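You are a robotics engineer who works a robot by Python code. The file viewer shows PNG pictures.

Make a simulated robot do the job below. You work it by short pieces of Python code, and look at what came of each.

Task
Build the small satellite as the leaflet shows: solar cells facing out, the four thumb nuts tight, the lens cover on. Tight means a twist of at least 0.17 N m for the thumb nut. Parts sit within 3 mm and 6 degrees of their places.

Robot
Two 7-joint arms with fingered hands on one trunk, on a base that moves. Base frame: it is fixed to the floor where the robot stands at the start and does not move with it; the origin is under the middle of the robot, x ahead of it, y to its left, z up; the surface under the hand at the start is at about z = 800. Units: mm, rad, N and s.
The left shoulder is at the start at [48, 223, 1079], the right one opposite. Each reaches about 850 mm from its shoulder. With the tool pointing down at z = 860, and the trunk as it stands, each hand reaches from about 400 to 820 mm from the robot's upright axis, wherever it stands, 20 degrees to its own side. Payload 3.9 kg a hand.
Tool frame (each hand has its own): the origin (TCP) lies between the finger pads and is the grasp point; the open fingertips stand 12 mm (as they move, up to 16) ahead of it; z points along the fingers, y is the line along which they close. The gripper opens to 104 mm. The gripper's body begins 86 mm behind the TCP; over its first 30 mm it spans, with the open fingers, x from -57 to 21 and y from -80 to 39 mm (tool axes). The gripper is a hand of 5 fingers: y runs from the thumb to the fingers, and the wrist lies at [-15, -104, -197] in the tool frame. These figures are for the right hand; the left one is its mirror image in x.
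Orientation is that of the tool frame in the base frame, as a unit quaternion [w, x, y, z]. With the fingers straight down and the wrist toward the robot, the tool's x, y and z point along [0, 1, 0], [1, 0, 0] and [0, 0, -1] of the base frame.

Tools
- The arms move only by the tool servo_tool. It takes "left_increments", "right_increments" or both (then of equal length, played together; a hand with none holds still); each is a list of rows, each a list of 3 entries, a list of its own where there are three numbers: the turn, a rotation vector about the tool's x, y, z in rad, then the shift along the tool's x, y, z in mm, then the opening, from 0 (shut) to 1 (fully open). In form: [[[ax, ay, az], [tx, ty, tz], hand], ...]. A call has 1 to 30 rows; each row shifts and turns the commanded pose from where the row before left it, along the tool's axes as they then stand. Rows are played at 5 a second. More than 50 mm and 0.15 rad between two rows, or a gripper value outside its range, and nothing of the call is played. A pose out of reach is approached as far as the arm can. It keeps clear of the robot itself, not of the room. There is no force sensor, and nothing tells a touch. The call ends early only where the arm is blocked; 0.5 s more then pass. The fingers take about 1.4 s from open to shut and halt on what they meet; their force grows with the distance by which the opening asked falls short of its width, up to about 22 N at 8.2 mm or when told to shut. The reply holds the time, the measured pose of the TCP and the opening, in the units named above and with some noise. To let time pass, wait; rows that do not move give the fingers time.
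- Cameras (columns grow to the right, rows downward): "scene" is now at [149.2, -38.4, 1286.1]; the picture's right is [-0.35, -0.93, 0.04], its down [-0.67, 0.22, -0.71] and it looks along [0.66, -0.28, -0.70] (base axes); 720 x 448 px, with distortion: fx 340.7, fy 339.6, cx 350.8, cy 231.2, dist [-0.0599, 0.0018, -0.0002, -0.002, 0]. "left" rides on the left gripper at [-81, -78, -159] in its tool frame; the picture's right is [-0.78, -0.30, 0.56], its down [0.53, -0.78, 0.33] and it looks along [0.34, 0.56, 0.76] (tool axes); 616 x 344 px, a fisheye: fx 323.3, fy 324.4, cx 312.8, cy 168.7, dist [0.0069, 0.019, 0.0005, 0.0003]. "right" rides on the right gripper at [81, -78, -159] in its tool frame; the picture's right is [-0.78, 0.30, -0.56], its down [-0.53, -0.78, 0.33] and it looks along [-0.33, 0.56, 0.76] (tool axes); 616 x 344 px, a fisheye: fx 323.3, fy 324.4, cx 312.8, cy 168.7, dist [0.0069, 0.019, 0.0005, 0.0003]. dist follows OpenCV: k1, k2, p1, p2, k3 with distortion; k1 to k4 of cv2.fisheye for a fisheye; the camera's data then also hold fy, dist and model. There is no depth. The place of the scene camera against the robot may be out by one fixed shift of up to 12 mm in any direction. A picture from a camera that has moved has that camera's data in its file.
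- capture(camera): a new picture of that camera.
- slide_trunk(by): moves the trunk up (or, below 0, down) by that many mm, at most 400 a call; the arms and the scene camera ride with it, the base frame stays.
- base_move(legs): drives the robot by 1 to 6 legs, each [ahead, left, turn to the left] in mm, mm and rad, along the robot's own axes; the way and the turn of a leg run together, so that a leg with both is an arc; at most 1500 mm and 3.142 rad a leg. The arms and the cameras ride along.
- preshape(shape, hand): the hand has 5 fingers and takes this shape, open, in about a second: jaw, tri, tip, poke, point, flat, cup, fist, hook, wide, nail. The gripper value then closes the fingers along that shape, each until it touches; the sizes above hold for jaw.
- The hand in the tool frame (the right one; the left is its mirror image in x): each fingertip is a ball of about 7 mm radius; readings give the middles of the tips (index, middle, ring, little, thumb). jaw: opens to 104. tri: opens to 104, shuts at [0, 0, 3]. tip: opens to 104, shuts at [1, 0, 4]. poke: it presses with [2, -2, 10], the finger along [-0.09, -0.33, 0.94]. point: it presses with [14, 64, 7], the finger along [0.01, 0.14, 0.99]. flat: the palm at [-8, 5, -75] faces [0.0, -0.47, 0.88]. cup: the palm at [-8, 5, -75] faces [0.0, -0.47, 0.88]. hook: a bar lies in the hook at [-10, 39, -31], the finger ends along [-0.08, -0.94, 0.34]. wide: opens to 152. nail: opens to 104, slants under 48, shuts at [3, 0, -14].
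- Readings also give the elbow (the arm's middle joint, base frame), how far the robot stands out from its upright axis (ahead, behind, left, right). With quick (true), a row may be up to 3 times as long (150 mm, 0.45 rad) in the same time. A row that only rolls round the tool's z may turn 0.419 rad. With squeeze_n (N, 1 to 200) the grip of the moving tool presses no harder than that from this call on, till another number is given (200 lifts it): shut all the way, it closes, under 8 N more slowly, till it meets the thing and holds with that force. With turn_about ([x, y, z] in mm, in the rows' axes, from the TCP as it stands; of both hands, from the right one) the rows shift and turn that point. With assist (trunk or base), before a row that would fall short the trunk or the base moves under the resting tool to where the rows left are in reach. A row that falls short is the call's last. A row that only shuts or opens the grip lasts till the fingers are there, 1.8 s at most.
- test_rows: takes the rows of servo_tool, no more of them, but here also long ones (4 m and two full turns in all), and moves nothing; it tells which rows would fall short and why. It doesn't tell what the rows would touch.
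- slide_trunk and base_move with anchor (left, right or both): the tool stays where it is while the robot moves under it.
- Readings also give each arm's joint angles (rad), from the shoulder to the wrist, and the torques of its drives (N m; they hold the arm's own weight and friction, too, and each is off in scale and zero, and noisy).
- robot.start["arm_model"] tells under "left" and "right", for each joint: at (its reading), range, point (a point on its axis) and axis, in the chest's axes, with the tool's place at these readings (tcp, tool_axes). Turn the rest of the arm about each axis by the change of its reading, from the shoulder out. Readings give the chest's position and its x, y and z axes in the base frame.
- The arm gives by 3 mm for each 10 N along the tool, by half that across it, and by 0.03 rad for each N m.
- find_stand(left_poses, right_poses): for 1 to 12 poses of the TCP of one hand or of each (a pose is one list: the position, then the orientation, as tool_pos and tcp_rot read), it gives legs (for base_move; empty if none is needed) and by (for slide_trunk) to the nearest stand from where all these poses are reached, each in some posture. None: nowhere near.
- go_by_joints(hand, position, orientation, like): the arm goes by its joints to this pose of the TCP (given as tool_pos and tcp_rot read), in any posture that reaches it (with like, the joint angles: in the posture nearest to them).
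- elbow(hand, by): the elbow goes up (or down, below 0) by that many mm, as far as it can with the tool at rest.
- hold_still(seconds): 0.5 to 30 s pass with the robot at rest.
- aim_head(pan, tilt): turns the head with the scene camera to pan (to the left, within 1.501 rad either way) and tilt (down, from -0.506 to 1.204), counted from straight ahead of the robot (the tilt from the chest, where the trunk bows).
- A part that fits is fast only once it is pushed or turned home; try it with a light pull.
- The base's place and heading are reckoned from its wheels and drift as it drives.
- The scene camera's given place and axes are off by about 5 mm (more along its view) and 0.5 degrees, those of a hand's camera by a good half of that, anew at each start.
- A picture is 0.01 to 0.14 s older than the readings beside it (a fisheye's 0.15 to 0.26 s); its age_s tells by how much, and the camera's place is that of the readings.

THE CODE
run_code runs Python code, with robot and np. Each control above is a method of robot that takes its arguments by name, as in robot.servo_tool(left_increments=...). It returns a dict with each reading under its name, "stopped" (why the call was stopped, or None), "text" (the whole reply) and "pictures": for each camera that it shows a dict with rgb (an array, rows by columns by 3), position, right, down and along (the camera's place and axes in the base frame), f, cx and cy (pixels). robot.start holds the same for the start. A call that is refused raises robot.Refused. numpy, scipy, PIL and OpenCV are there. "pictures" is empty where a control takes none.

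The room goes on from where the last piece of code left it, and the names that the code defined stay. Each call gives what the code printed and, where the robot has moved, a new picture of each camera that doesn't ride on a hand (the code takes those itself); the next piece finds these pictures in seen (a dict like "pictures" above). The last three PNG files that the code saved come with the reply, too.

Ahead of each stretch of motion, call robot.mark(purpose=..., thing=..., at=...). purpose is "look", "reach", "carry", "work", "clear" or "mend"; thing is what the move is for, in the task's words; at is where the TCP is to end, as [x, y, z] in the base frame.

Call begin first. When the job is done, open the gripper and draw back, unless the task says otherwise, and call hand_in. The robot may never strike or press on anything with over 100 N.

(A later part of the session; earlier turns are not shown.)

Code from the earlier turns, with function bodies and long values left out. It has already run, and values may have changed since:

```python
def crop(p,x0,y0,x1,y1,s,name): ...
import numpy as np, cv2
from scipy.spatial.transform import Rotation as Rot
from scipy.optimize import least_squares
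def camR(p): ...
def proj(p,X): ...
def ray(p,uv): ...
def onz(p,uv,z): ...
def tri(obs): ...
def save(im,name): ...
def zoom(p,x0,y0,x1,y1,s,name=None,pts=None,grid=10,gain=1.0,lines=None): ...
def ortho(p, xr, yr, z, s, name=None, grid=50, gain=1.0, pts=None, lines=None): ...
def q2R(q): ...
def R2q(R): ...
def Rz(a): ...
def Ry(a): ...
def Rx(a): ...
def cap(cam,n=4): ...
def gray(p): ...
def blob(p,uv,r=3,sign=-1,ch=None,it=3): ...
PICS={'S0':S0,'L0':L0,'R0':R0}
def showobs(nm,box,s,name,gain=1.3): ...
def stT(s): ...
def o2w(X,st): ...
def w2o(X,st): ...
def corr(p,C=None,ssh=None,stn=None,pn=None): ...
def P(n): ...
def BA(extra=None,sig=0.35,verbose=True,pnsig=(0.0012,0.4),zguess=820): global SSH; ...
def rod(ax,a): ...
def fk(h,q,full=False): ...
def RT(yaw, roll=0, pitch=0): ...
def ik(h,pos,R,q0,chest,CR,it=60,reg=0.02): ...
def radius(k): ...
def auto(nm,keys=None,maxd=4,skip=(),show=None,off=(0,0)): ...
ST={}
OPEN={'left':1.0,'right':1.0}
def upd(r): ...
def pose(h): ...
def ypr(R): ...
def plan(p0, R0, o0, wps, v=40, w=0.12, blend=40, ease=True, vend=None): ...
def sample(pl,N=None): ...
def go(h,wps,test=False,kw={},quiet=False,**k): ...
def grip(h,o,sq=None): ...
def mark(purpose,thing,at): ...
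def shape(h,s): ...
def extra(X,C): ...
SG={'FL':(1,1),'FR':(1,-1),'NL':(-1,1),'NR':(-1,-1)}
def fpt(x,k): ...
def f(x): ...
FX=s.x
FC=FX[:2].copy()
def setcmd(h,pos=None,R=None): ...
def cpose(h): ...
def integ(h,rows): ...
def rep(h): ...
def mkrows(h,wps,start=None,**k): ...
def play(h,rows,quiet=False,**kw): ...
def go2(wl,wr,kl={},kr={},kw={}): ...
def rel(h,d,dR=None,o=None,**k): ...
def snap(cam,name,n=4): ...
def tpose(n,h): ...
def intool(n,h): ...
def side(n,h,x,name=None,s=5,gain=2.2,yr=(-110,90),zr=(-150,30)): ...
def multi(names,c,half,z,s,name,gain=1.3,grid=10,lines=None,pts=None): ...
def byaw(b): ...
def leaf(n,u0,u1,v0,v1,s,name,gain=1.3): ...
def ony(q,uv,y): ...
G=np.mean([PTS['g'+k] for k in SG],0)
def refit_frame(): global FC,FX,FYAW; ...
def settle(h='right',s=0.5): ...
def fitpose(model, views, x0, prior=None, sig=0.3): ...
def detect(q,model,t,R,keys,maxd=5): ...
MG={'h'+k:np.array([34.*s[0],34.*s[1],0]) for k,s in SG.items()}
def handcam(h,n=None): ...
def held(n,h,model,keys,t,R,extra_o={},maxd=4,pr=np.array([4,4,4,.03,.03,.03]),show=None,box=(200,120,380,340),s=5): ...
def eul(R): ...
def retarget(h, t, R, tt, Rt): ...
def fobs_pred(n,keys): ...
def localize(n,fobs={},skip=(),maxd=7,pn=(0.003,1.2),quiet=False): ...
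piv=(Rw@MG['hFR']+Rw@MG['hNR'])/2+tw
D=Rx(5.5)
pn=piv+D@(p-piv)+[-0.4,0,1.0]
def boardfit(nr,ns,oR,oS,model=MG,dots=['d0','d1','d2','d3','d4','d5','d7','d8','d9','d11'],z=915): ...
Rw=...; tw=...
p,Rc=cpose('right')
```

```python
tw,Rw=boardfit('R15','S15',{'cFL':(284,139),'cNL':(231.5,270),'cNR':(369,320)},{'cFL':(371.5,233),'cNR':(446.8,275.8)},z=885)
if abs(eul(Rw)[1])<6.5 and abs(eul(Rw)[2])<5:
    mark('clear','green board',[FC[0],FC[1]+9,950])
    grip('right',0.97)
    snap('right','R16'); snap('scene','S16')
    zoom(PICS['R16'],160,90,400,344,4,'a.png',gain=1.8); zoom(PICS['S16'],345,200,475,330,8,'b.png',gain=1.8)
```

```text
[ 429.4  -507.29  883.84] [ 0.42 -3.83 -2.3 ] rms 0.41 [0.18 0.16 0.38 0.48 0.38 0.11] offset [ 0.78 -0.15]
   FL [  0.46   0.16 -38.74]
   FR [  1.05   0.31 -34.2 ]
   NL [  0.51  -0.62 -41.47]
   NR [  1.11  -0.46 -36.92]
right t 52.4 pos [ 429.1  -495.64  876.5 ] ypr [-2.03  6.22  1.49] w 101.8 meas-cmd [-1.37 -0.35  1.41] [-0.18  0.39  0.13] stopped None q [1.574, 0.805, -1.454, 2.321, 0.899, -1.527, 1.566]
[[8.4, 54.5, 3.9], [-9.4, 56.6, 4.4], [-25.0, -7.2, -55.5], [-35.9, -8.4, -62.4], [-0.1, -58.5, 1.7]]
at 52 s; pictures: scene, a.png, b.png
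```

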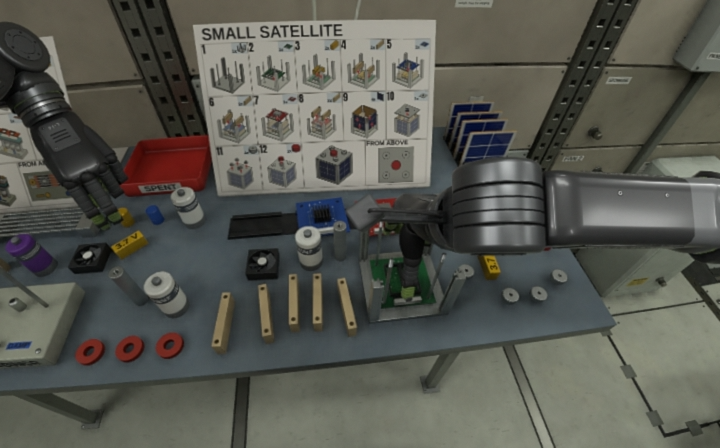

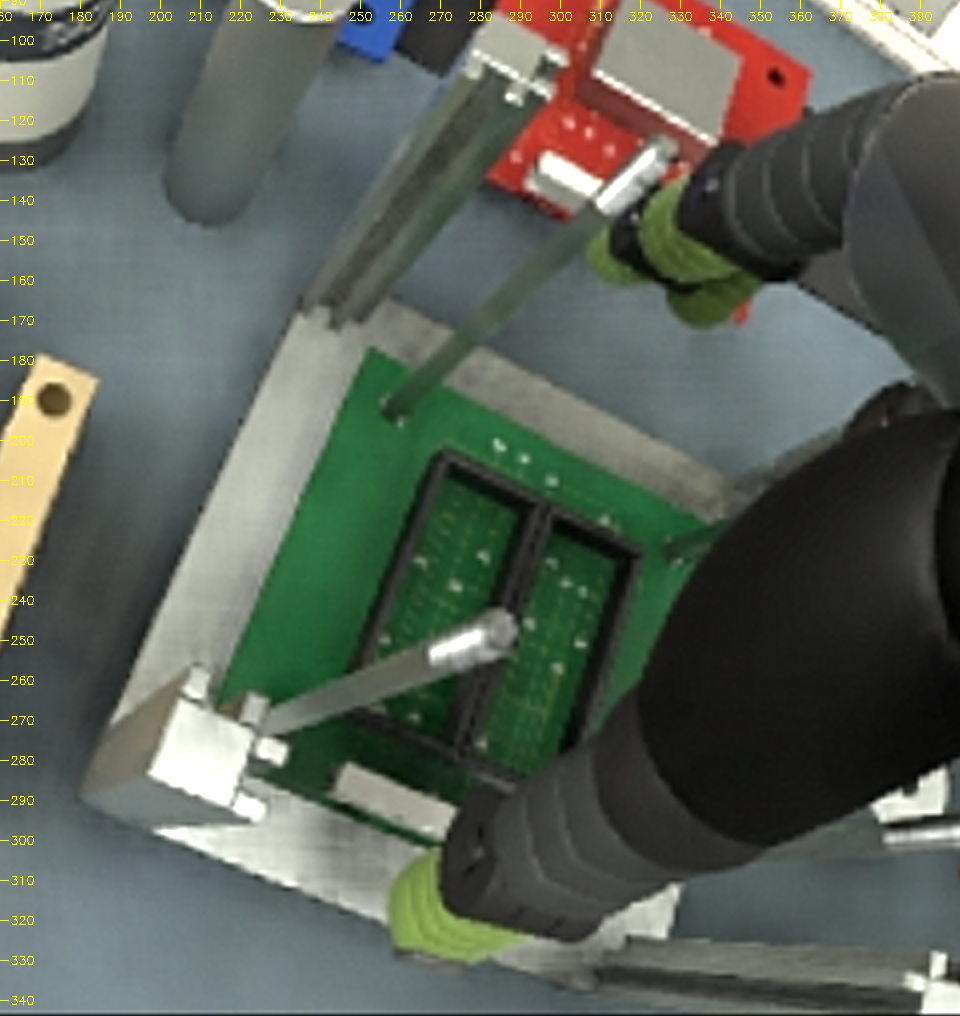

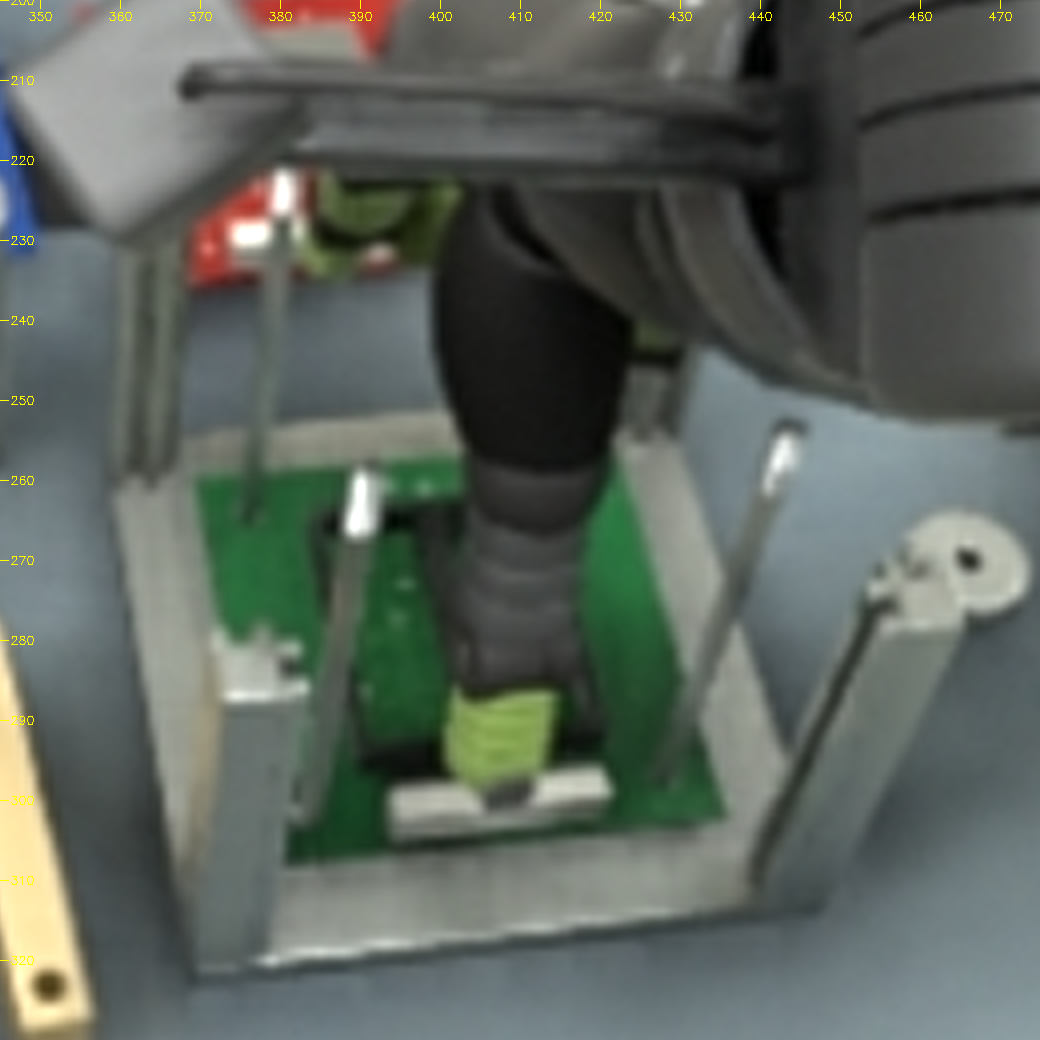

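```python
localize('R16'); localize('S16')
GB,GBR=boardfit('R16','S16',{'cFL':(252.3,176.6)},{'cFL':(369,259.8),'cNR':(435.8,302.5)},dots=None,z=810.5) if False else (np.array([FC[0],FC[1],810.5]),np.eye(3))
o=detect(P('R16'),MG,GB,GBR,['d0','d1','d2','d3','d4','d5','d6','d8','d9','d10','d11','d12','d13','d14'],3); o['cFL']=(252.3,176.6)
GB,GBR,rms,sd,res=fitpose(MG,[(P('R16'),o),(P('S16'),{'cFL':(369,259.8),'cNR':(435.8,302.5)})],np.r_[GB,0,0,0]); print(GB,eul(GBR),rms,sd,GB[:2]-FC)
ims=[ortho(P('R5'),(G[0]-35,G[0]+35),(G[1]-35,G[1]+35),G[2]+h,10,None,grid=10,gain=2.5) for h in (7,)]+[ortho(P('R16'),(GB[0]-35,GB[0]+35),(GB[1]-35,GB[1]+35),GB[2]+7,10,None,grid=10,gain=2.5)]
save(np.hstack(ims),'a.png')
snap('left','L16'); localize('L16')
multi(['L16','L2','S16'],(550,-60),40,821.5,7,'b.png')
```

```text
R16 loc 14 med 0.18 [-0.86  0.31 -1.16 -0.81  0.06 -0.46] []
S16 loc 20 med 0.09 [-0.22 -0.53 -0.11 -0.09  0.06 -0.22] [('tube1', [-0.6, 0.4]), ('tube2', [0.7, -0.3])]
[ 428.88 -506.85  813.34] [-0.3  -0.24 -0.5 ] 0.2100383638806262 [0.29 0.26 0.85 0.6  0.7  0.23] [0.26 0.29]
L16 loc 5 med 0.22 [ 4.51  1.6   0.24 -0.43 -1.09  0.06] []
at 52 s; pictures: a.png, b.png
```

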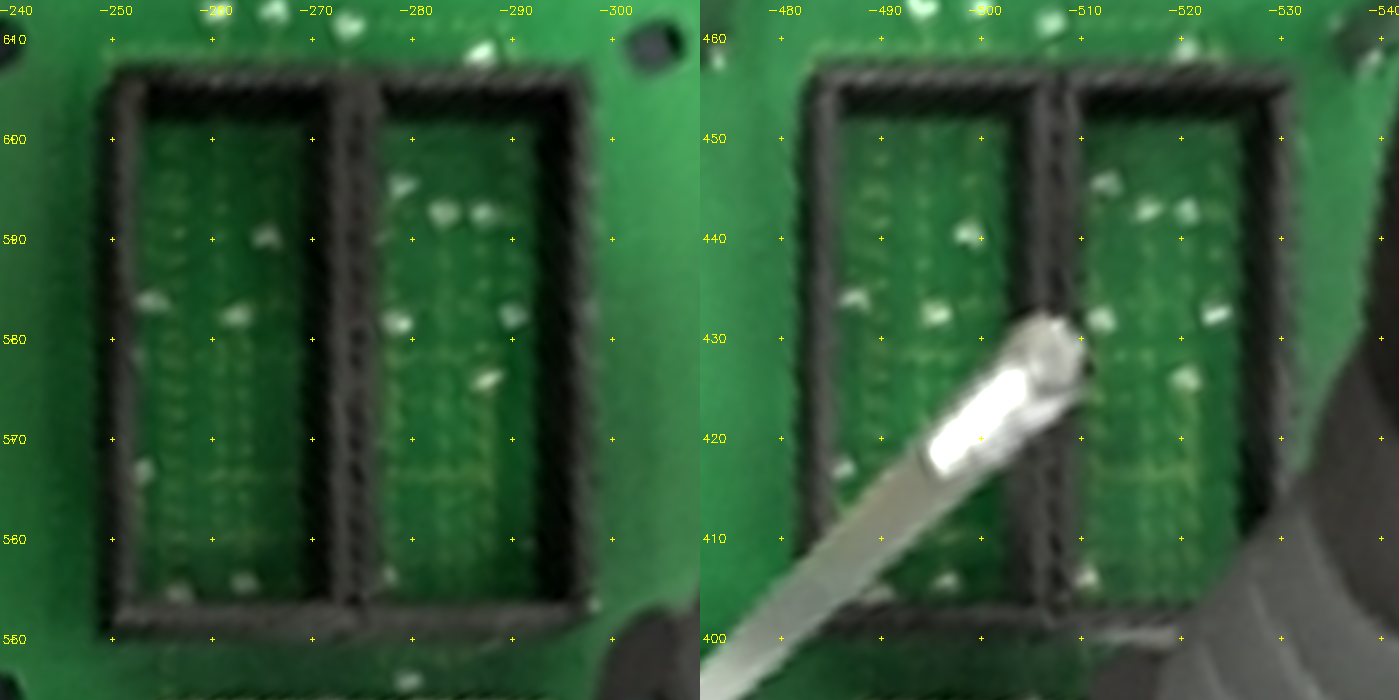

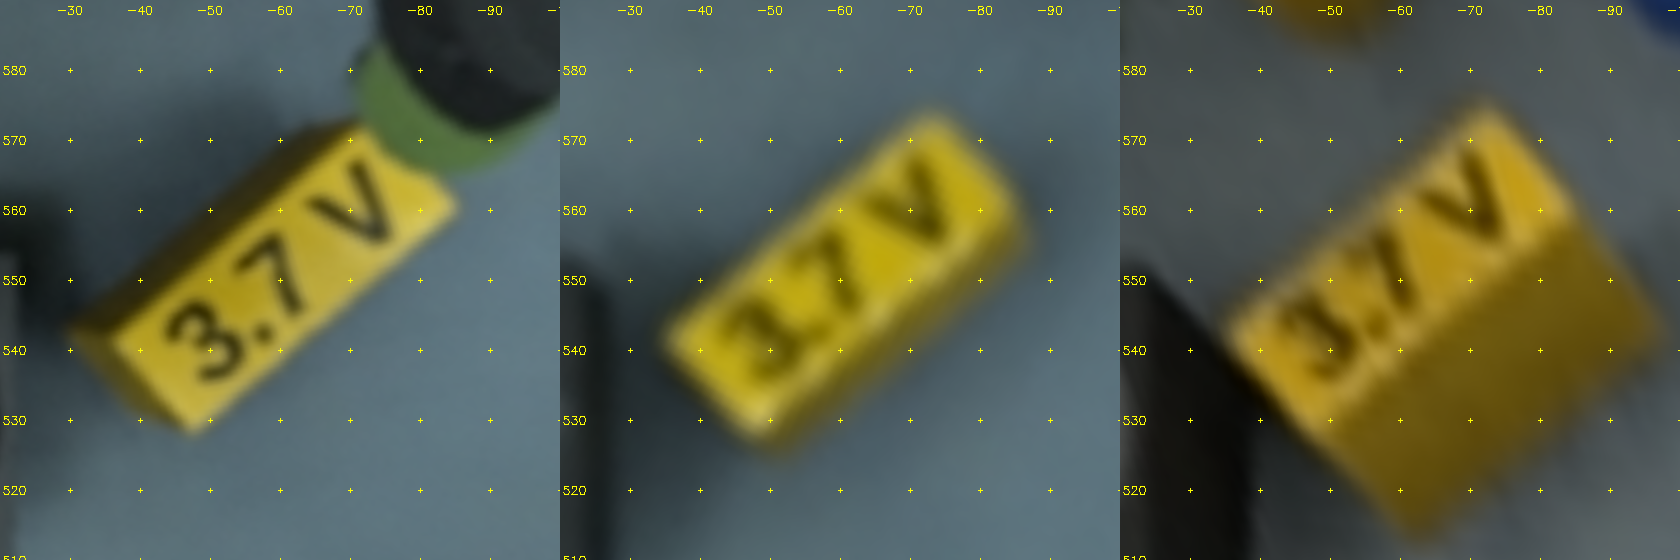

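```python
lib13=r'''
def vpose(n,h):
    q=P(n); c=handcam(h); R=camR(q)@camR(c).T; return q['position']-R@c['position'],R
def verr(n,h):
    p,R=vpose(n,h); pc,Rc=cpose(h); e=p-pc; print('vision',p,ypr(R),'vis-cmd',e,np.degrees(Rot.from_matrix(R@Rc.T).as_rotvec())); return e
'''
open('lib.py','a').write(lib13); exec(lib13)
eL=verr('L16','left'); eR=verr('R16','right')
BL=np.array([551,-60.3,822.]); BLy=-49.6; BR=np.array([445.7,-656.2,822.]); BRy=-3.0
mark('reach','batteries',[BL[0],BL[1],820])
pl_,Rl_=cpose('left'); pr_,Rr_=cpose('right')
wl=[(np.array([BL[0],BL[1],850])-eL,RT(BLy-90),0.36,15),(np.array([BL[0],BL[1],820.3])-eL,None,0.36,8)]
wr=[(pr_+[0,-4,80],RT(-2,-3,0),0.97,25),([BR[0]-3,BR[1]+10,955],RT(BRy,0,-6),0.64),([BR[0],BR[1],880],None,0.64,25)]
go2(wl,wr,kl=dict(blend=10),kr=dict(blend=15))
shape('right','tip')
snap('left','L17'); snap('right','R17'); snap('scene','S17')
for n in ['L17','R17','S17']: localize(n)
zoom(PICS['L17'],200,120,480,344,4,'a.png',gain=1.5); zoom(PICS['R17'],60,60,450,344,3.5,'b.png',gain=1.4); zoom(PICS['S17'],345,200,475,330,9,'c.png',gain=1.6)
```

```text
vision [548.33 -60.7  899.72] [-140.29   -0.65    0.13] vis-cmd [-3.07 -0.85 -0.28] [0.58 0.32 0.05]
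vision [ 429.46 -495.82  875.69] [-2.13  6.2   1.45] vis-cmd [-1.01 -0.54  0.6 ] [-0.19  0.36  0.02]
left t 56.0 pos [553.98 -58.74 820.9 ] ypr [-139.9    -0.3     0.11] w 38.5 meas-cmd [-0.09  0.72  0.32] [ 0.3   0.11 -0.3 ] stopped None q [1.637, 0.518, -1.726, 0.548, 2.136, -1.908, -2.37]
right t 56.0 pos [ 445.3  -657.74  880.5 ] ypr [-2.84 -0.01 -6.  ] w 65.5 meas-cmd [-0.4  -1.54  0.5 ] [-0.01 -0.    0.16] stopped None q [1.478, 1.307, -1.388, 2.361, 0.815, -1.269, 1.201]
tip [[-0.1, 53.7, 4.3], [-9.2, -3.4, -42.8], [-25.0, -6.4, -54.7], [-35.9, -8.4, -62.4], [-0.2, -57.8, 2.3]] 99.4
L17 loc 8 med 0.46 [ 3.28  4.17  2.42  0.07 -1.97 -0.66] [('bNL', [2.1, 0.7]), ('rFL', [0.8, 1.9]), ('n4', [-2.2, -3.3])]
R17 loc 10 med 0.15 [-1.1  -0.24 -0.7  -0.6  -0.51 -0.22] []
S17 loc 27 med 0.08 [ 0.09  0.52  0.21  0.29 -0.11  0.07] []
at 57 s; pictures: scene, a.png, b.png, c.png
```

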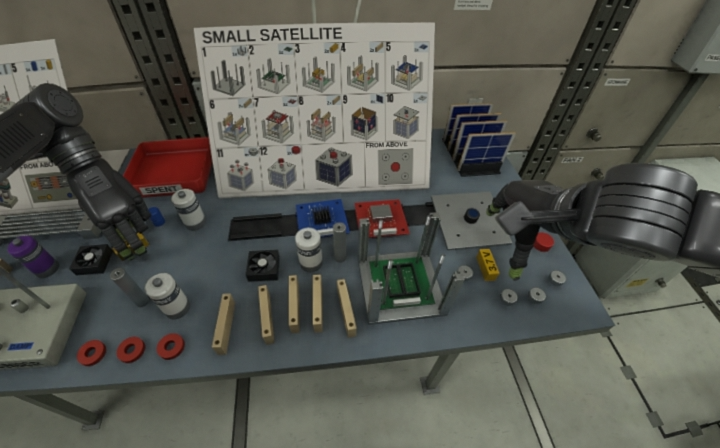

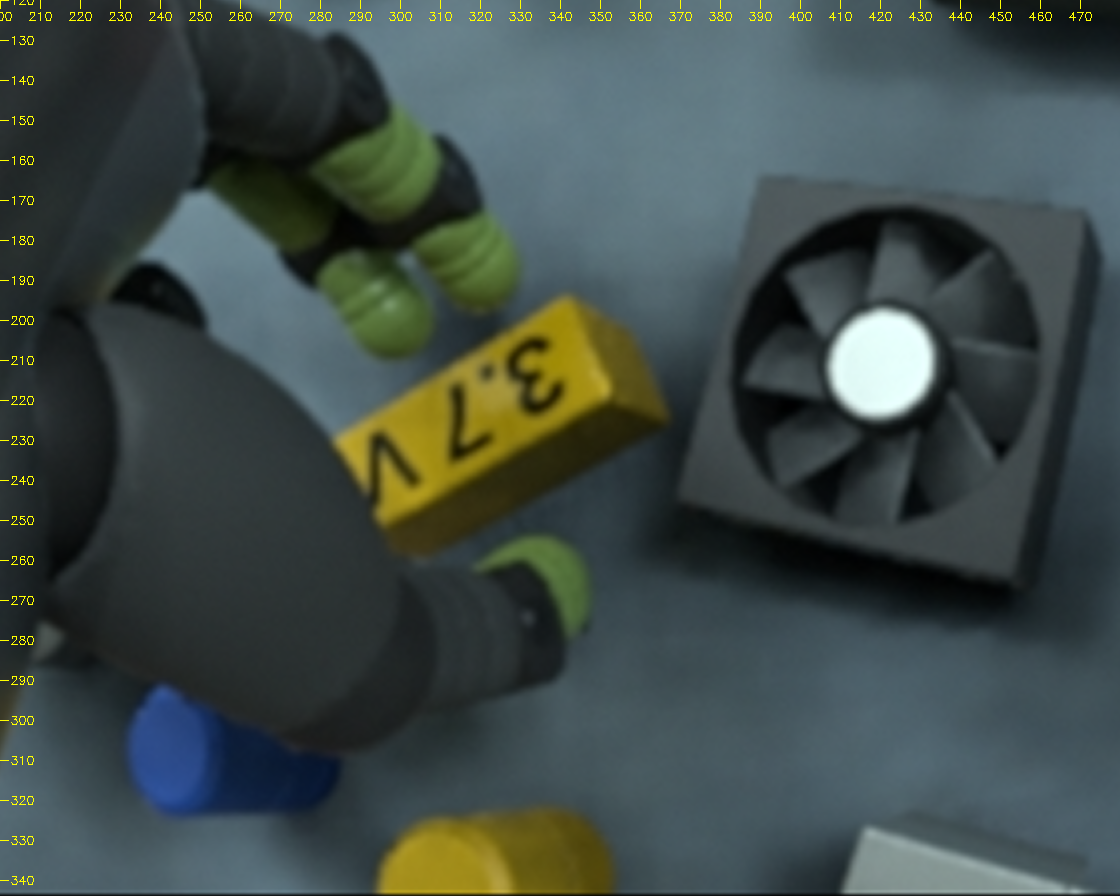

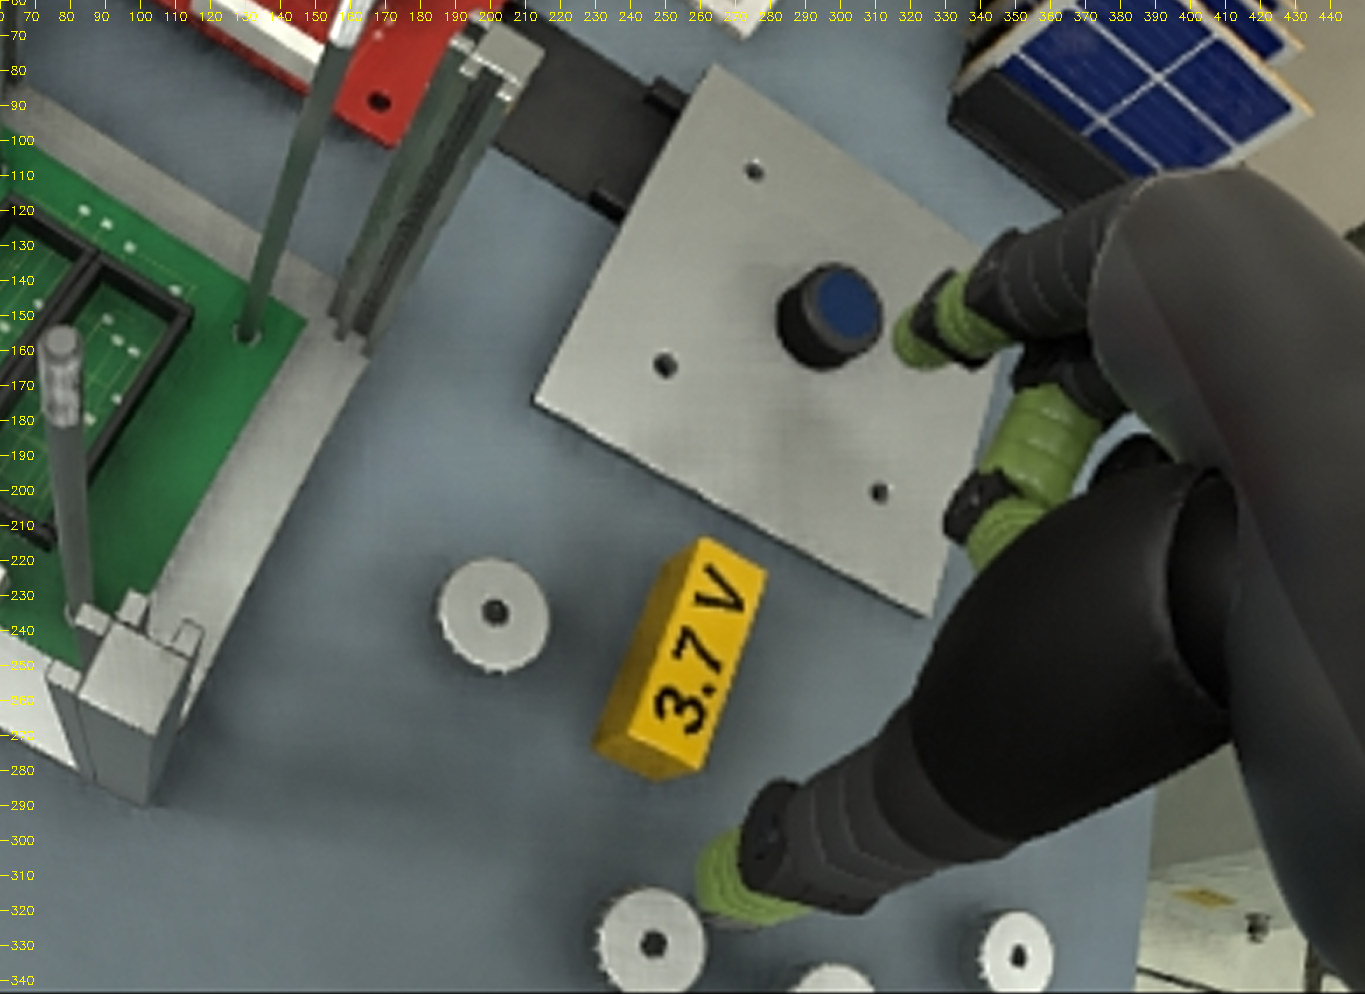

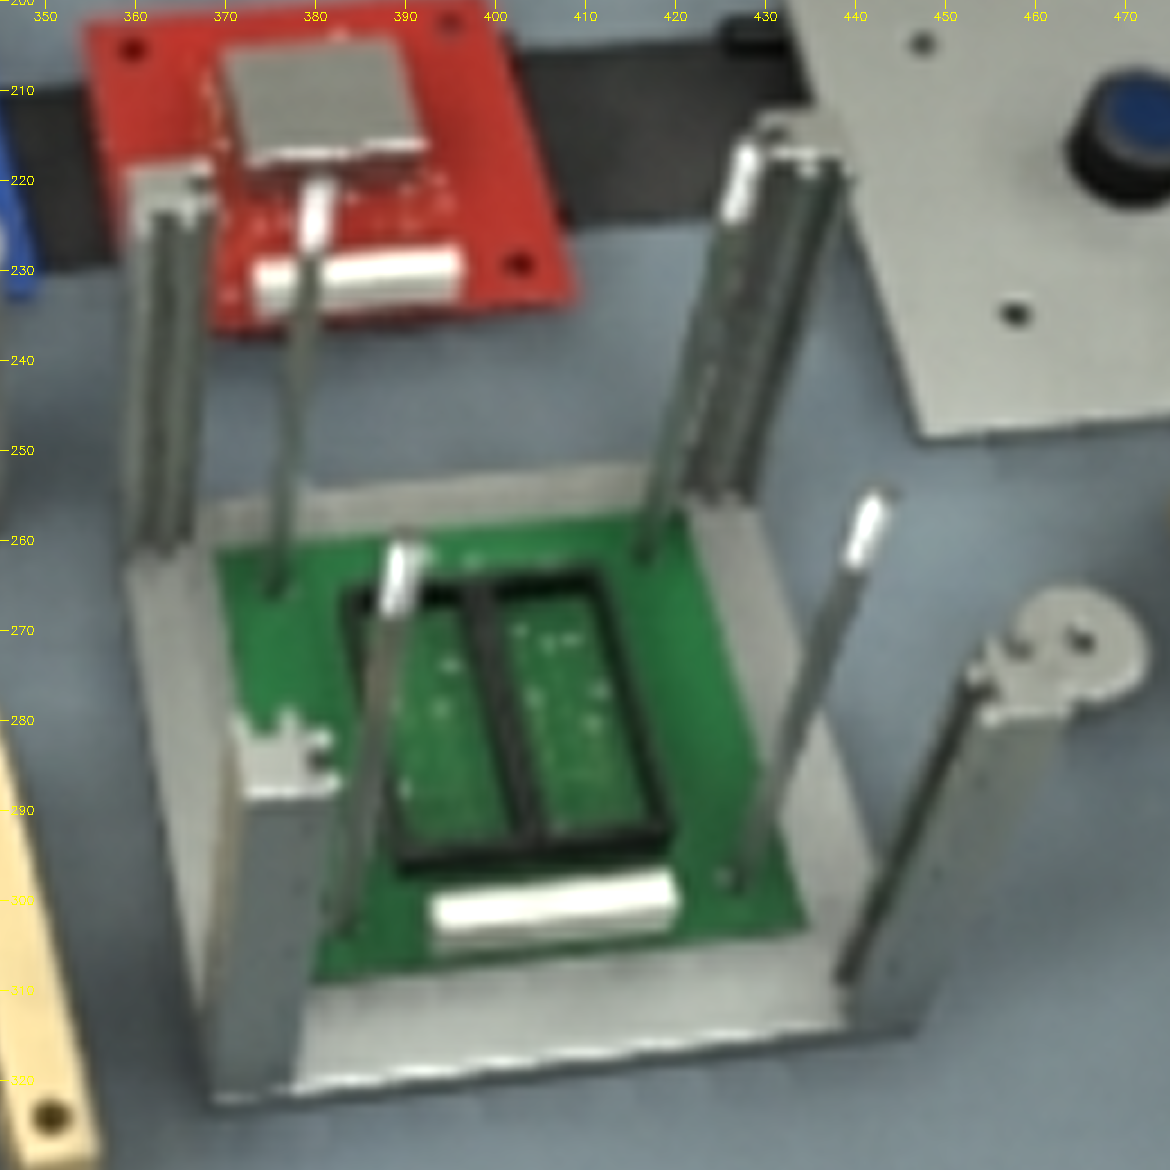

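```python
lib14=r'''
def boxmodel(lx,ly,lz,c=(0,0,0)):
    # origin at the middle of the top face; edges with the normals of their two faces
    E=[]; h=np.array([lx/2,ly/2,lz/2]); o=np.array(c,float)+[0,0,-lz/2]
    for a in range(3):
        b,d=(a+1)%3,(a+2)%3
        for sb in(-1,1):
            for sd in(-1,1):
                p=np.zeros(3); p[b]=sb*h[b]; p[d]=sd*h[d]; p0=p.copy(); p1=p.copy(); p0[a]=-h[a]; p1[a]=h[a]
                E.append((p0+o,p1+o,np.eye(3)[b]*sb,np.eye(3)[d]*sd))
    return E
def viedges(q,E,t,R):
    out=[]
    for p0,p1,n1,n2 in E:
        m=R@((p0+p1)/2)+t; v=q['position']-m; v=v/np.linalg.norm(v); a,b=(R@n1)@v,(R@n2)@v
        if max(a,b)>0.0: out.append((p0,p1,R@n1,R@n2,a,b))
    return out
def edgelines(q,E,t,R): return [proj(q,np.linspace(e[0],e[1],8)@R.T+t) for e in viedges(q,E,t,R)]
def isyellow(c): return (c[...,0]>1.6*c[...,2]+4)&(c[...,0]>0.98*c[...,1])
def iswood(c): return (c[...,0]>1.22*c[...,2])&(c[...,0]>1.02*c[...,1])&(c[...,0]<1.6*c[...,1])&(c[...,0]>18)
def isgreen(c): return (c[...,1]>1.5*c[...,0])&(c[...,1]>1.15*c[...,2])
def isblue(c): return (c[...,2]>1.7*c[...,0])&(c[...,2]>1.35*c[...,1])
def isred(c): return (c[...,0]>2*c[...,1])&(c[...,0]>2*c[...,2])
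def samp(im,uv): return cv2.remap(im,uv[...,0].astype(np.float32),uv[...,1].astype(np.float32),cv2.INTER_CUBIC)
def edgeobs(q,E,t,R,test,rng,step=2.0,inner=True,minface=0.12):
    im=q['rgb'].astype(np.float32); O=[]
    for p0,p1,n1,n2,a,b in viedges(q,E,t,R):
        both=min(a,b)>0
        if both and (not inner or min(a,b)<minface): continue
        L=np.linalg.norm(p1-p0)
        if L<5: continue
        s=np.arange(1.5,L-1.4,step)/L; M=p0+s[:,None]*(p1-p0); X=M@R.T+t; uv=proj(q,X)
        d=proj(q,X+R@(p1-p0)/L*0.5)-uv; ln=np.linalg.norm(d,axis=1,keepdims=True); d/=ln; nn=np.stack([-d[:,1],d[:,0]],1)
        out=proj(q,X+(n1+n2)*0.5)-uv; nn*=np.sign((out*nn).sum(1))[:,None]
        k=np.arange(-rng-2.5,rng+2.51,0.25); C=samp(im,uv[:,None]+k[None,:,None]*nn[:,None])
        g=np.linalg.norm(C[:,4:]-C[:,:-4],axis=2); kk=k[2:-2]
        for i in range(len(M)):
            if not(3<uv[i,0]<im.shape[1]-4 and 3<uv[i,1]<im.shape[0]-4): continue
            ins=np.r_[np.zeros(5,bool),test(C[i])[:-5]][2:-2]; outs=np.r_[test(C[i])[7:],np.zeros(7,bool)][2:-2]
            ok=(np.abs(kk)<=rng)&ins&(outs if both else ~outs)
            gi=np.where(ok,g[i],0); j=gi.argmax()
            if gi[j]<5 or j<1 or j>len(kk)-2 or g[i,j]<max(g[i,j-1],g[i,j+1]): continue
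            w=g[i,max(0,j-3):j+4]; w=np.clip(w-0.6*g[i,j],0,None); k0=(w*kk[max(0,j-3):j+4]).sum()/w.sum()
            O.append((M[i],uv[i]+k0*nn[i],nn[i]))
    return O
def edgefit(views,E,t,R,test,prior=(5,5,5,.1,.1,.1),rngs=(5,3,2,1.5),pts=None,inner=True,quiet=False):
    t0=np.array(t,float); R0=R; x=np.zeros(6); prior=np.array(prior,float)
    def cur(x): return t0+x[:3],Rot.from_rotvec(x[3:]).as_matrix()@R0
    for rng in rngs:
        t,R=cur(x); OB=[]
        for q in views:
            o=edgeobs(q,E,t,R,test,rng if q['model']=='fisheye' else max(1.3,rng*0.6),inner=inner)
            if o: OB.append((q,*[np.array(z) for z in zip(*o)]))
        def f(x):
            t,R=cur(x); r=[((proj(q,M@R.T+t)-U)*N).sum(1)/0.3 for q,M,U,N in OB]
            if pts: r+=[((proj(q,np.array(M)@R.T+t)-np.array(U))/0.15).ravel() for q,M,U in pts]
            return np.concatenate(r+[x/prior*3])
        s=least_squares(f,x,loss='soft_l1' if rng>2.5 else 'cauchy',f_scale=1.5,x_scale=[1,1,1,.01,.01,.01]); x=s.x
    t,R=cur(x); sd=np.sqrt(np.diag(np.linalg.inv(s.jac.T@s.jac)))*[1,1,1,57.3,57.3,57.3]
    if not quiet: print('edgefit',t,eul(R),'n',[len(o[1]) for o in OB],'med %.2f'%(np.median(np.abs(s.fun[:-6]))*0.3),'sd',sd)
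    edgefit.OB=OB
    return t,R
def showfit(views,E,t,R,name,gain=1.5,H=700,pad=14,extra=None,obs=True):
    ims=[]
    for q in views:
        L=edgelines(q,E,t,R); A=np.concatenate(L); lo=A.min(0)-pad; hi=A.max(0)+pad; s=min(H/(hi[1]-lo[1]),900/(hi[0]-lo[0]))
        if extra: L=L+[proj(q,e) for e in extra]
        c=zoom(q,lo[0],lo[1],hi[0],hi[1],s,gain=gain,lines=L)
        if obs:
            for qq,M,U,N in getattr(edgefit,'OB',[]):
                if qq.get('name')==q.get('name'):
                    for u in U: cv2.circle(c,(int((u[0]-lo[0])*s),int((u[1]-lo[1])*s)),2,(255,0,255),-1)
        ims.append(np.pad(c,((0,H+2-c.shape[0]),(0,4),(0,0))))
    save(np.hstack(ims),name)
'''
open('lib.py','a').write(lib14); exec(lib14)
EB=boxmodel(50,18,22); EBOARD=boxmodel(88,88,2)
v=[P('R17'),P('S17'),P('R2')]
BR,BRR=edgefit(v,EB,BR,Rz(BRy),isyellow); showfit(v[:2],EB,BR,BRR,'a.png')
v=[P('R17'),P('S17'),P('R16')]
GB,GBR=edgefit(v,EBOARD,[FC[0],FC[1],811.5],np.eye(3),isgreen,inner=False); showfit(v,EBOARD,GB,GBR,'b.png',H=600)
q=handcam('left','L17'); p,Rt=pose('left')
tl,Rl=edgefit([q],EB,Rt.T@(BL-p),Rt.T@Rz(BLy),isyellow,prior=(4,4,3,.01,.01,.03)); showfit([q],EB,tl,Rl,'c.png'); print(Rt.T@(BL-p),Rl)
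```

```text
edgefit [ 445.13 -656.57  821.81] [-3.42 -1.13 -0.26] n [122, 117, 112] med 0.25 sd [0.07 0.05 0.11 0.2  0.23 0.13]
edgefit [ 428.93 -506.34  813.63] [-0.32  0.4   0.05] n [132, 107, 92] med 0.13 sd [0.04 0.04 0.11 0.13 0.12 0.06]
edgefit [2.32 2.92 1.27] [-179.63    0.65  179.7 ] n [94] med 0.26 sd [0.2  0.23 0.48 0.27 0.18 0.16]
[-0.65  3.35 -1.  ] [[ 1.    0.01 -0.01]
 [ 0.01 -1.   -0.01]
 [-0.01  0.01 -1.  ]]
at 57 s; pictures: a.png, b.png, c.png
```

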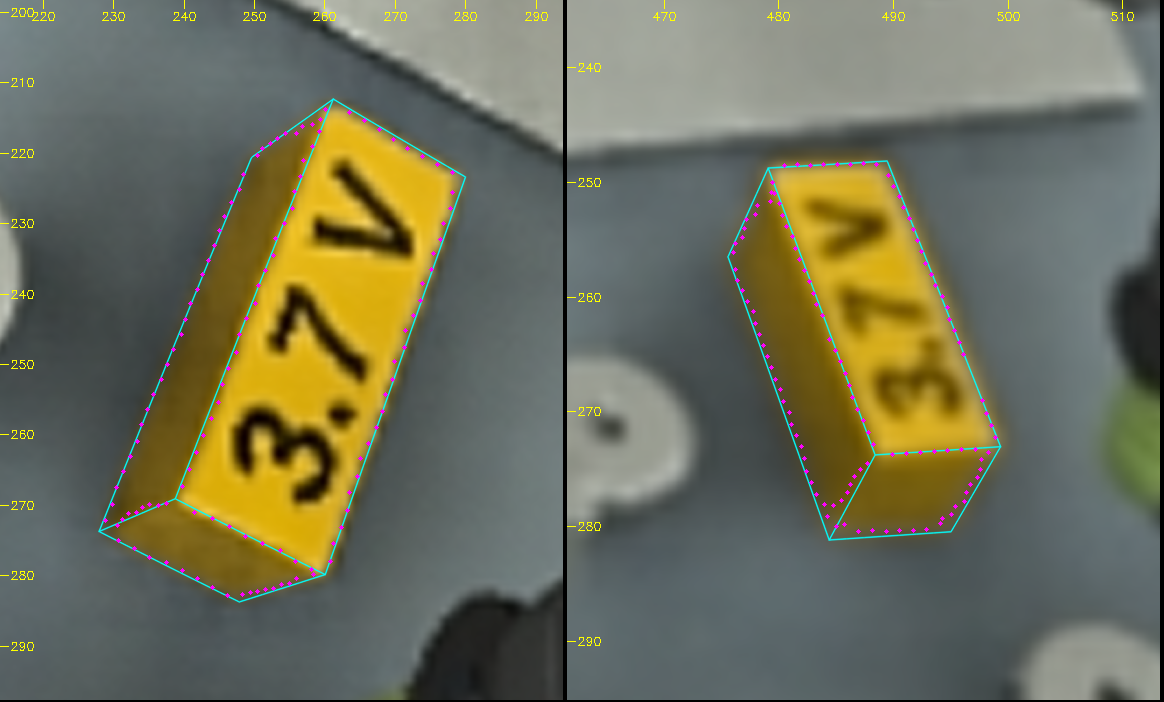

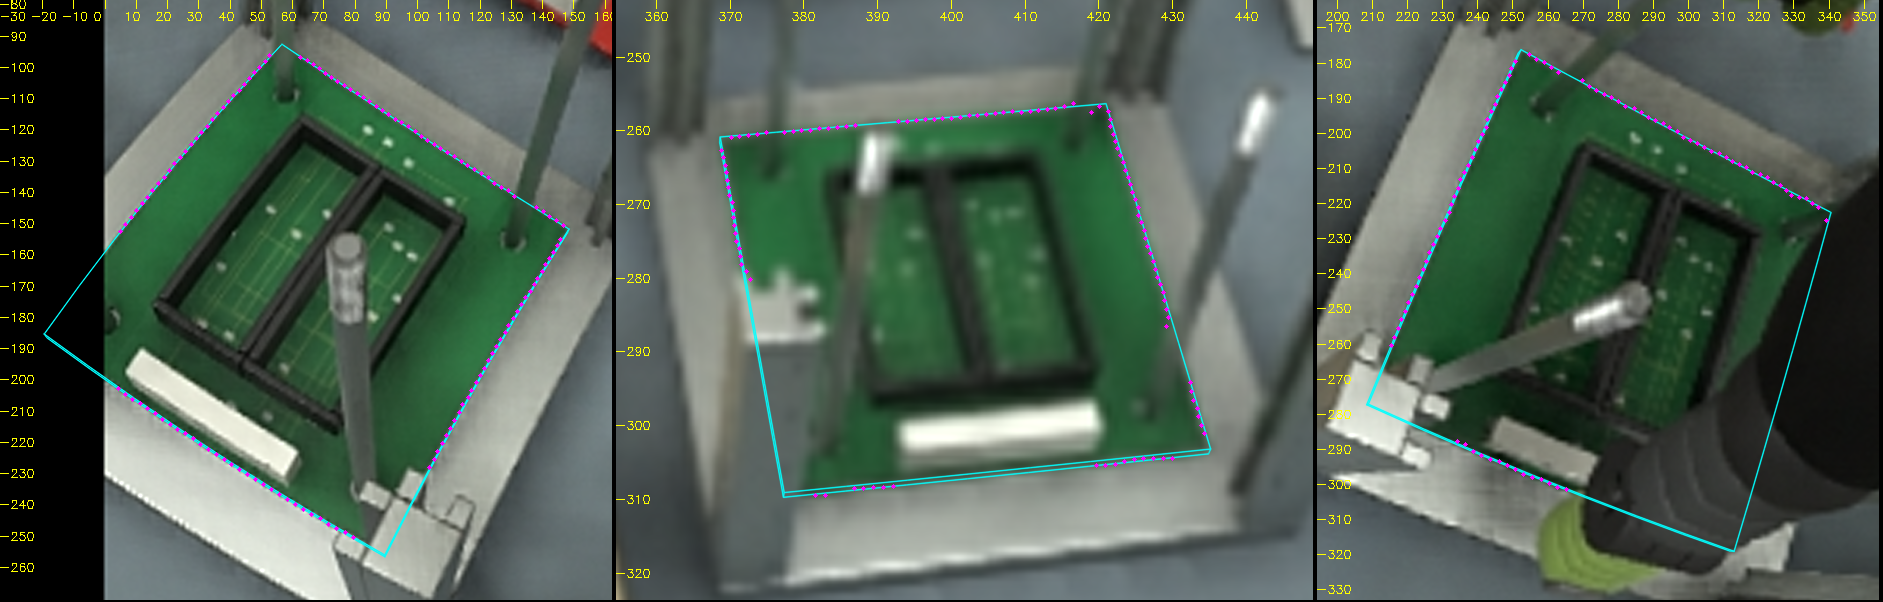

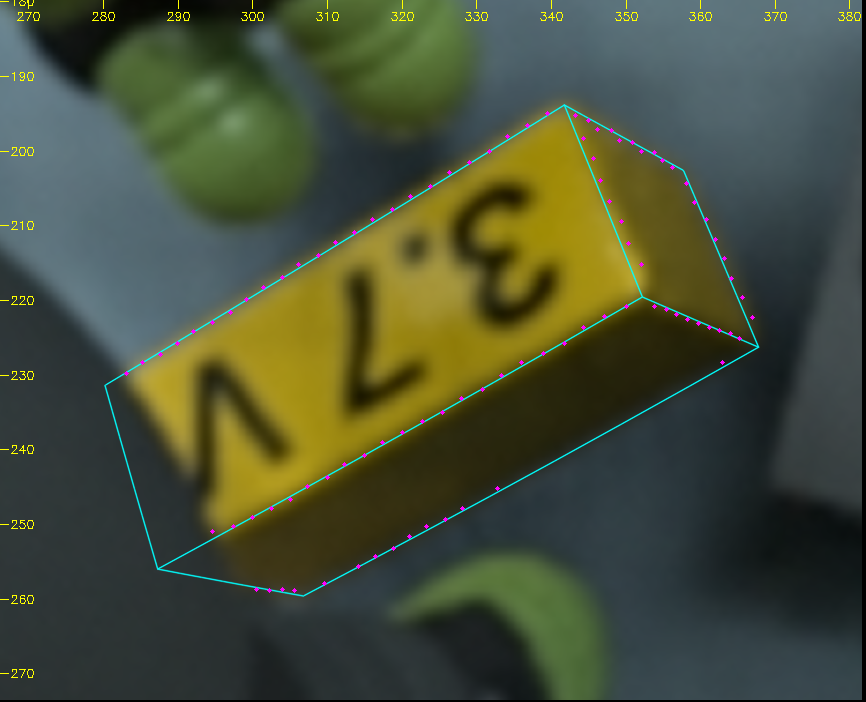

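```python
eR=verr('R17','right')
pl_,Rl_=cpose('left')
wl=[(pl_+Rl_@np.array([1.0,2.2,1.8]),None,0.3,5)]
tgR=np.array([BR[0],BR[1],818.2])-eR
wr=[(tgR+[0,0,30],RT(-3.4,0,-6),0.63,12),(tgR,None,0.63,10)]
go2(wl,wr,kl=dict(blend=10),kr=dict(blend=10))
snap('right','R18a'); q=handcam('right','R18a'); p,Rt=pose('right')
tr,Rr=edgefit([q],EB,Rt.T@(BR-p),Rt.T@Rz(-3.4),isyellow,prior=(4,4,3,.01,.01,.03)); showfit([q],EB,tr,Rr,'a.png',pad=45); print(Rt.T@(BR-p), ST['right_fingertips'])
```

```text
vision [ 444.66 -657.37  880.37] [-2.94 -0.06 -5.99] vis-cmd [-1.04 -1.17  0.37] [-0.06  0.01  0.06]
left t 59.0 pos [552.38 -60.54 819.7 ] ypr [-139.9    -0.3     0.11] w 33.1 meas-cmd [-0.66  1.1   0.92] [ 0.3   0.11 -0.3 ] stopped None q [1.644, 0.536, -1.721, 0.592, 2.138, -1.897, -2.346]
right t 59.0 pos [ 446.3  -654.54  819.3 ] ypr [-3.25 -0.16 -5.84] w 66.3 meas-cmd [0.14 0.86 1.47] [-0.15  0.17  0.15] stopped None q [1.388, 1.278, -1.522, 2.328, 0.602, -1.178, 1.312]
edgefit [-2.95  0.57 -1.01] [ -90.68    1.23 -174.81] n [121] med 0.18 sd [0.17 0.13 0.31 0.21 0.22 0.13]
[-2.1 -0.8 -2.6] [[0.9, 39.3, 4.0], [-9.2, -3.9, -47.5], [-24.8, -7.3, -56.8], [-35.9, -8.4, -62.4], [0.5, -40.5, 2.4]]
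at 59 s; pictures: scene, a.png
```

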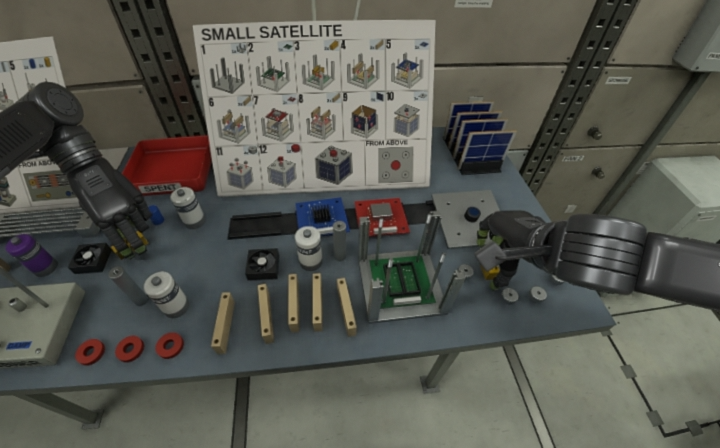

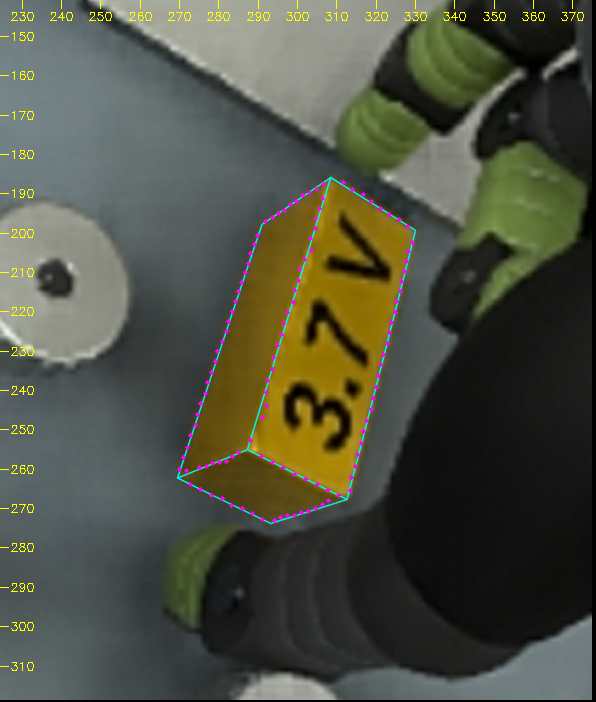

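```python
pr_,Rr_=cpose('right')
go('right',[(pr_+Rr_@np.array([-3.0,0,0])+[0,0,-1.5],None,0.56,4)])
r=upd(robot.servo_tool(left_increments=[[[0,0,0],[0,0,0],0.0]],right_increments=[[[0,0,0],[0,0,0],0.3]],squeeze_n=6)); OPEN['left']=0.0; OPEN['right']=0.3
rep('left'); rep('right'); print(ST['left_fingertips'],ST['right_fingertips'])
settle()
snap('right','R18'); snap('left','L18'); print(ST['left_fingertips'],ST['right_fingertips'],ST['left_grip_width'])
q=handcam('right','R18'); tr,Rr=edgefit([q],EB,tr+[3,-1,-1.5],Rr,isyellow,prior=(4,4,3,.05,.05,.05)); showfit([q],EB,tr,Rr,'a.png',pad=45)
q=handcam('left','L18'); tl,Rl=edgefit([q],EB,tl+[-1,-3,-1.5],Rl,isyellow,prior=(4,4,3,.05,.05,.05)); showfit([q],EB,tl,Rl,'b.png',pad=45)
```

```text
right t 59.9 pos [ 445.   -658.44  816.6 ] ypr [-3.25 -0.08 -5.92] w 51.0 meas-cmd [-0.98 -0.05  0.27] [-0.07  0.08  0.15] stopped None q [1.384, 1.288, -1.522, 2.325, 0.6, -1.168, 1.307]
left t 61.8 pos [552.38 -60.44 819.7 ] ypr [-139.9    -0.3     0.11] w 16.0 meas-cmd [-0.66  1.2   0.92] [ 0.3   0.11 -0.3 ] stopped None q [1.644, 0.536, -1.721, 0.592, 2.138, -1.897, -2.346]
right t 61.8 pos [ 444.8  -658.34  816.6 ] ypr [-3.33 -0.07 -5.93] w 46.1 meas-cmd [-1.18  0.05  0.27] [-0.07  0.08  0.07] stopped None q [1.382, 1.288, -1.522, 2.327, 0.599, -1.166, 1.309]
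[[-8.7, 13.7, 3.4], [8.5, 13.9, 3.7], [25.0, -7.6, -60.1], [35.4, -7.6, -66.0], [0.9, -14.9, 1.8]] [[1.4, 29.5, 3.7], [-9.0, -3.7, -58.7], [-25.4, -5.6, -65.2], [-37.5, -5.7, -70.0], [-0.3, -30.9, 3.7]]
right t 62.3 pos [ 444.8  -658.34  816.6 ] ypr [-3.33 -0.07 -5.93] w 45.5 meas-cmd [-1.18  0.05  0.27] [-0.07  0.08  0.07] stopped None q [1.382, 1.288, -1.522, 2.327, 0.599, -1.166, 1.309]
[[-8.5, 14.0, 4.0], [8.1, 13.8, 3.3], [24.2, -6.7, -64.2], [37.0, -6.7, -69.0], [0.0, -15.9, 3.3]] [[-1.0, 29.5, 4.2], [-9.5, -2.4, -59.2], [-24.9, -4.2, -66.1], [-36.8, -4.6, -70.9], [-0.3, -30.9, 3.7]] 16.3
edgefit [ 0.54  0.5  -3.2 ] [ -91.12    1.42 -174.93] n [113] med 0.21 sd [0.2  0.19 0.41 0.28 0.2  0.15]
edgefit [1.46 1.99 1.48] [179.81   0.28 179.32] n [76] med 0.21 sd [0.26 0.38 0.72 0.31 0.43 0.27]
at 62 s; pictures: scene, a.png, b.png
```

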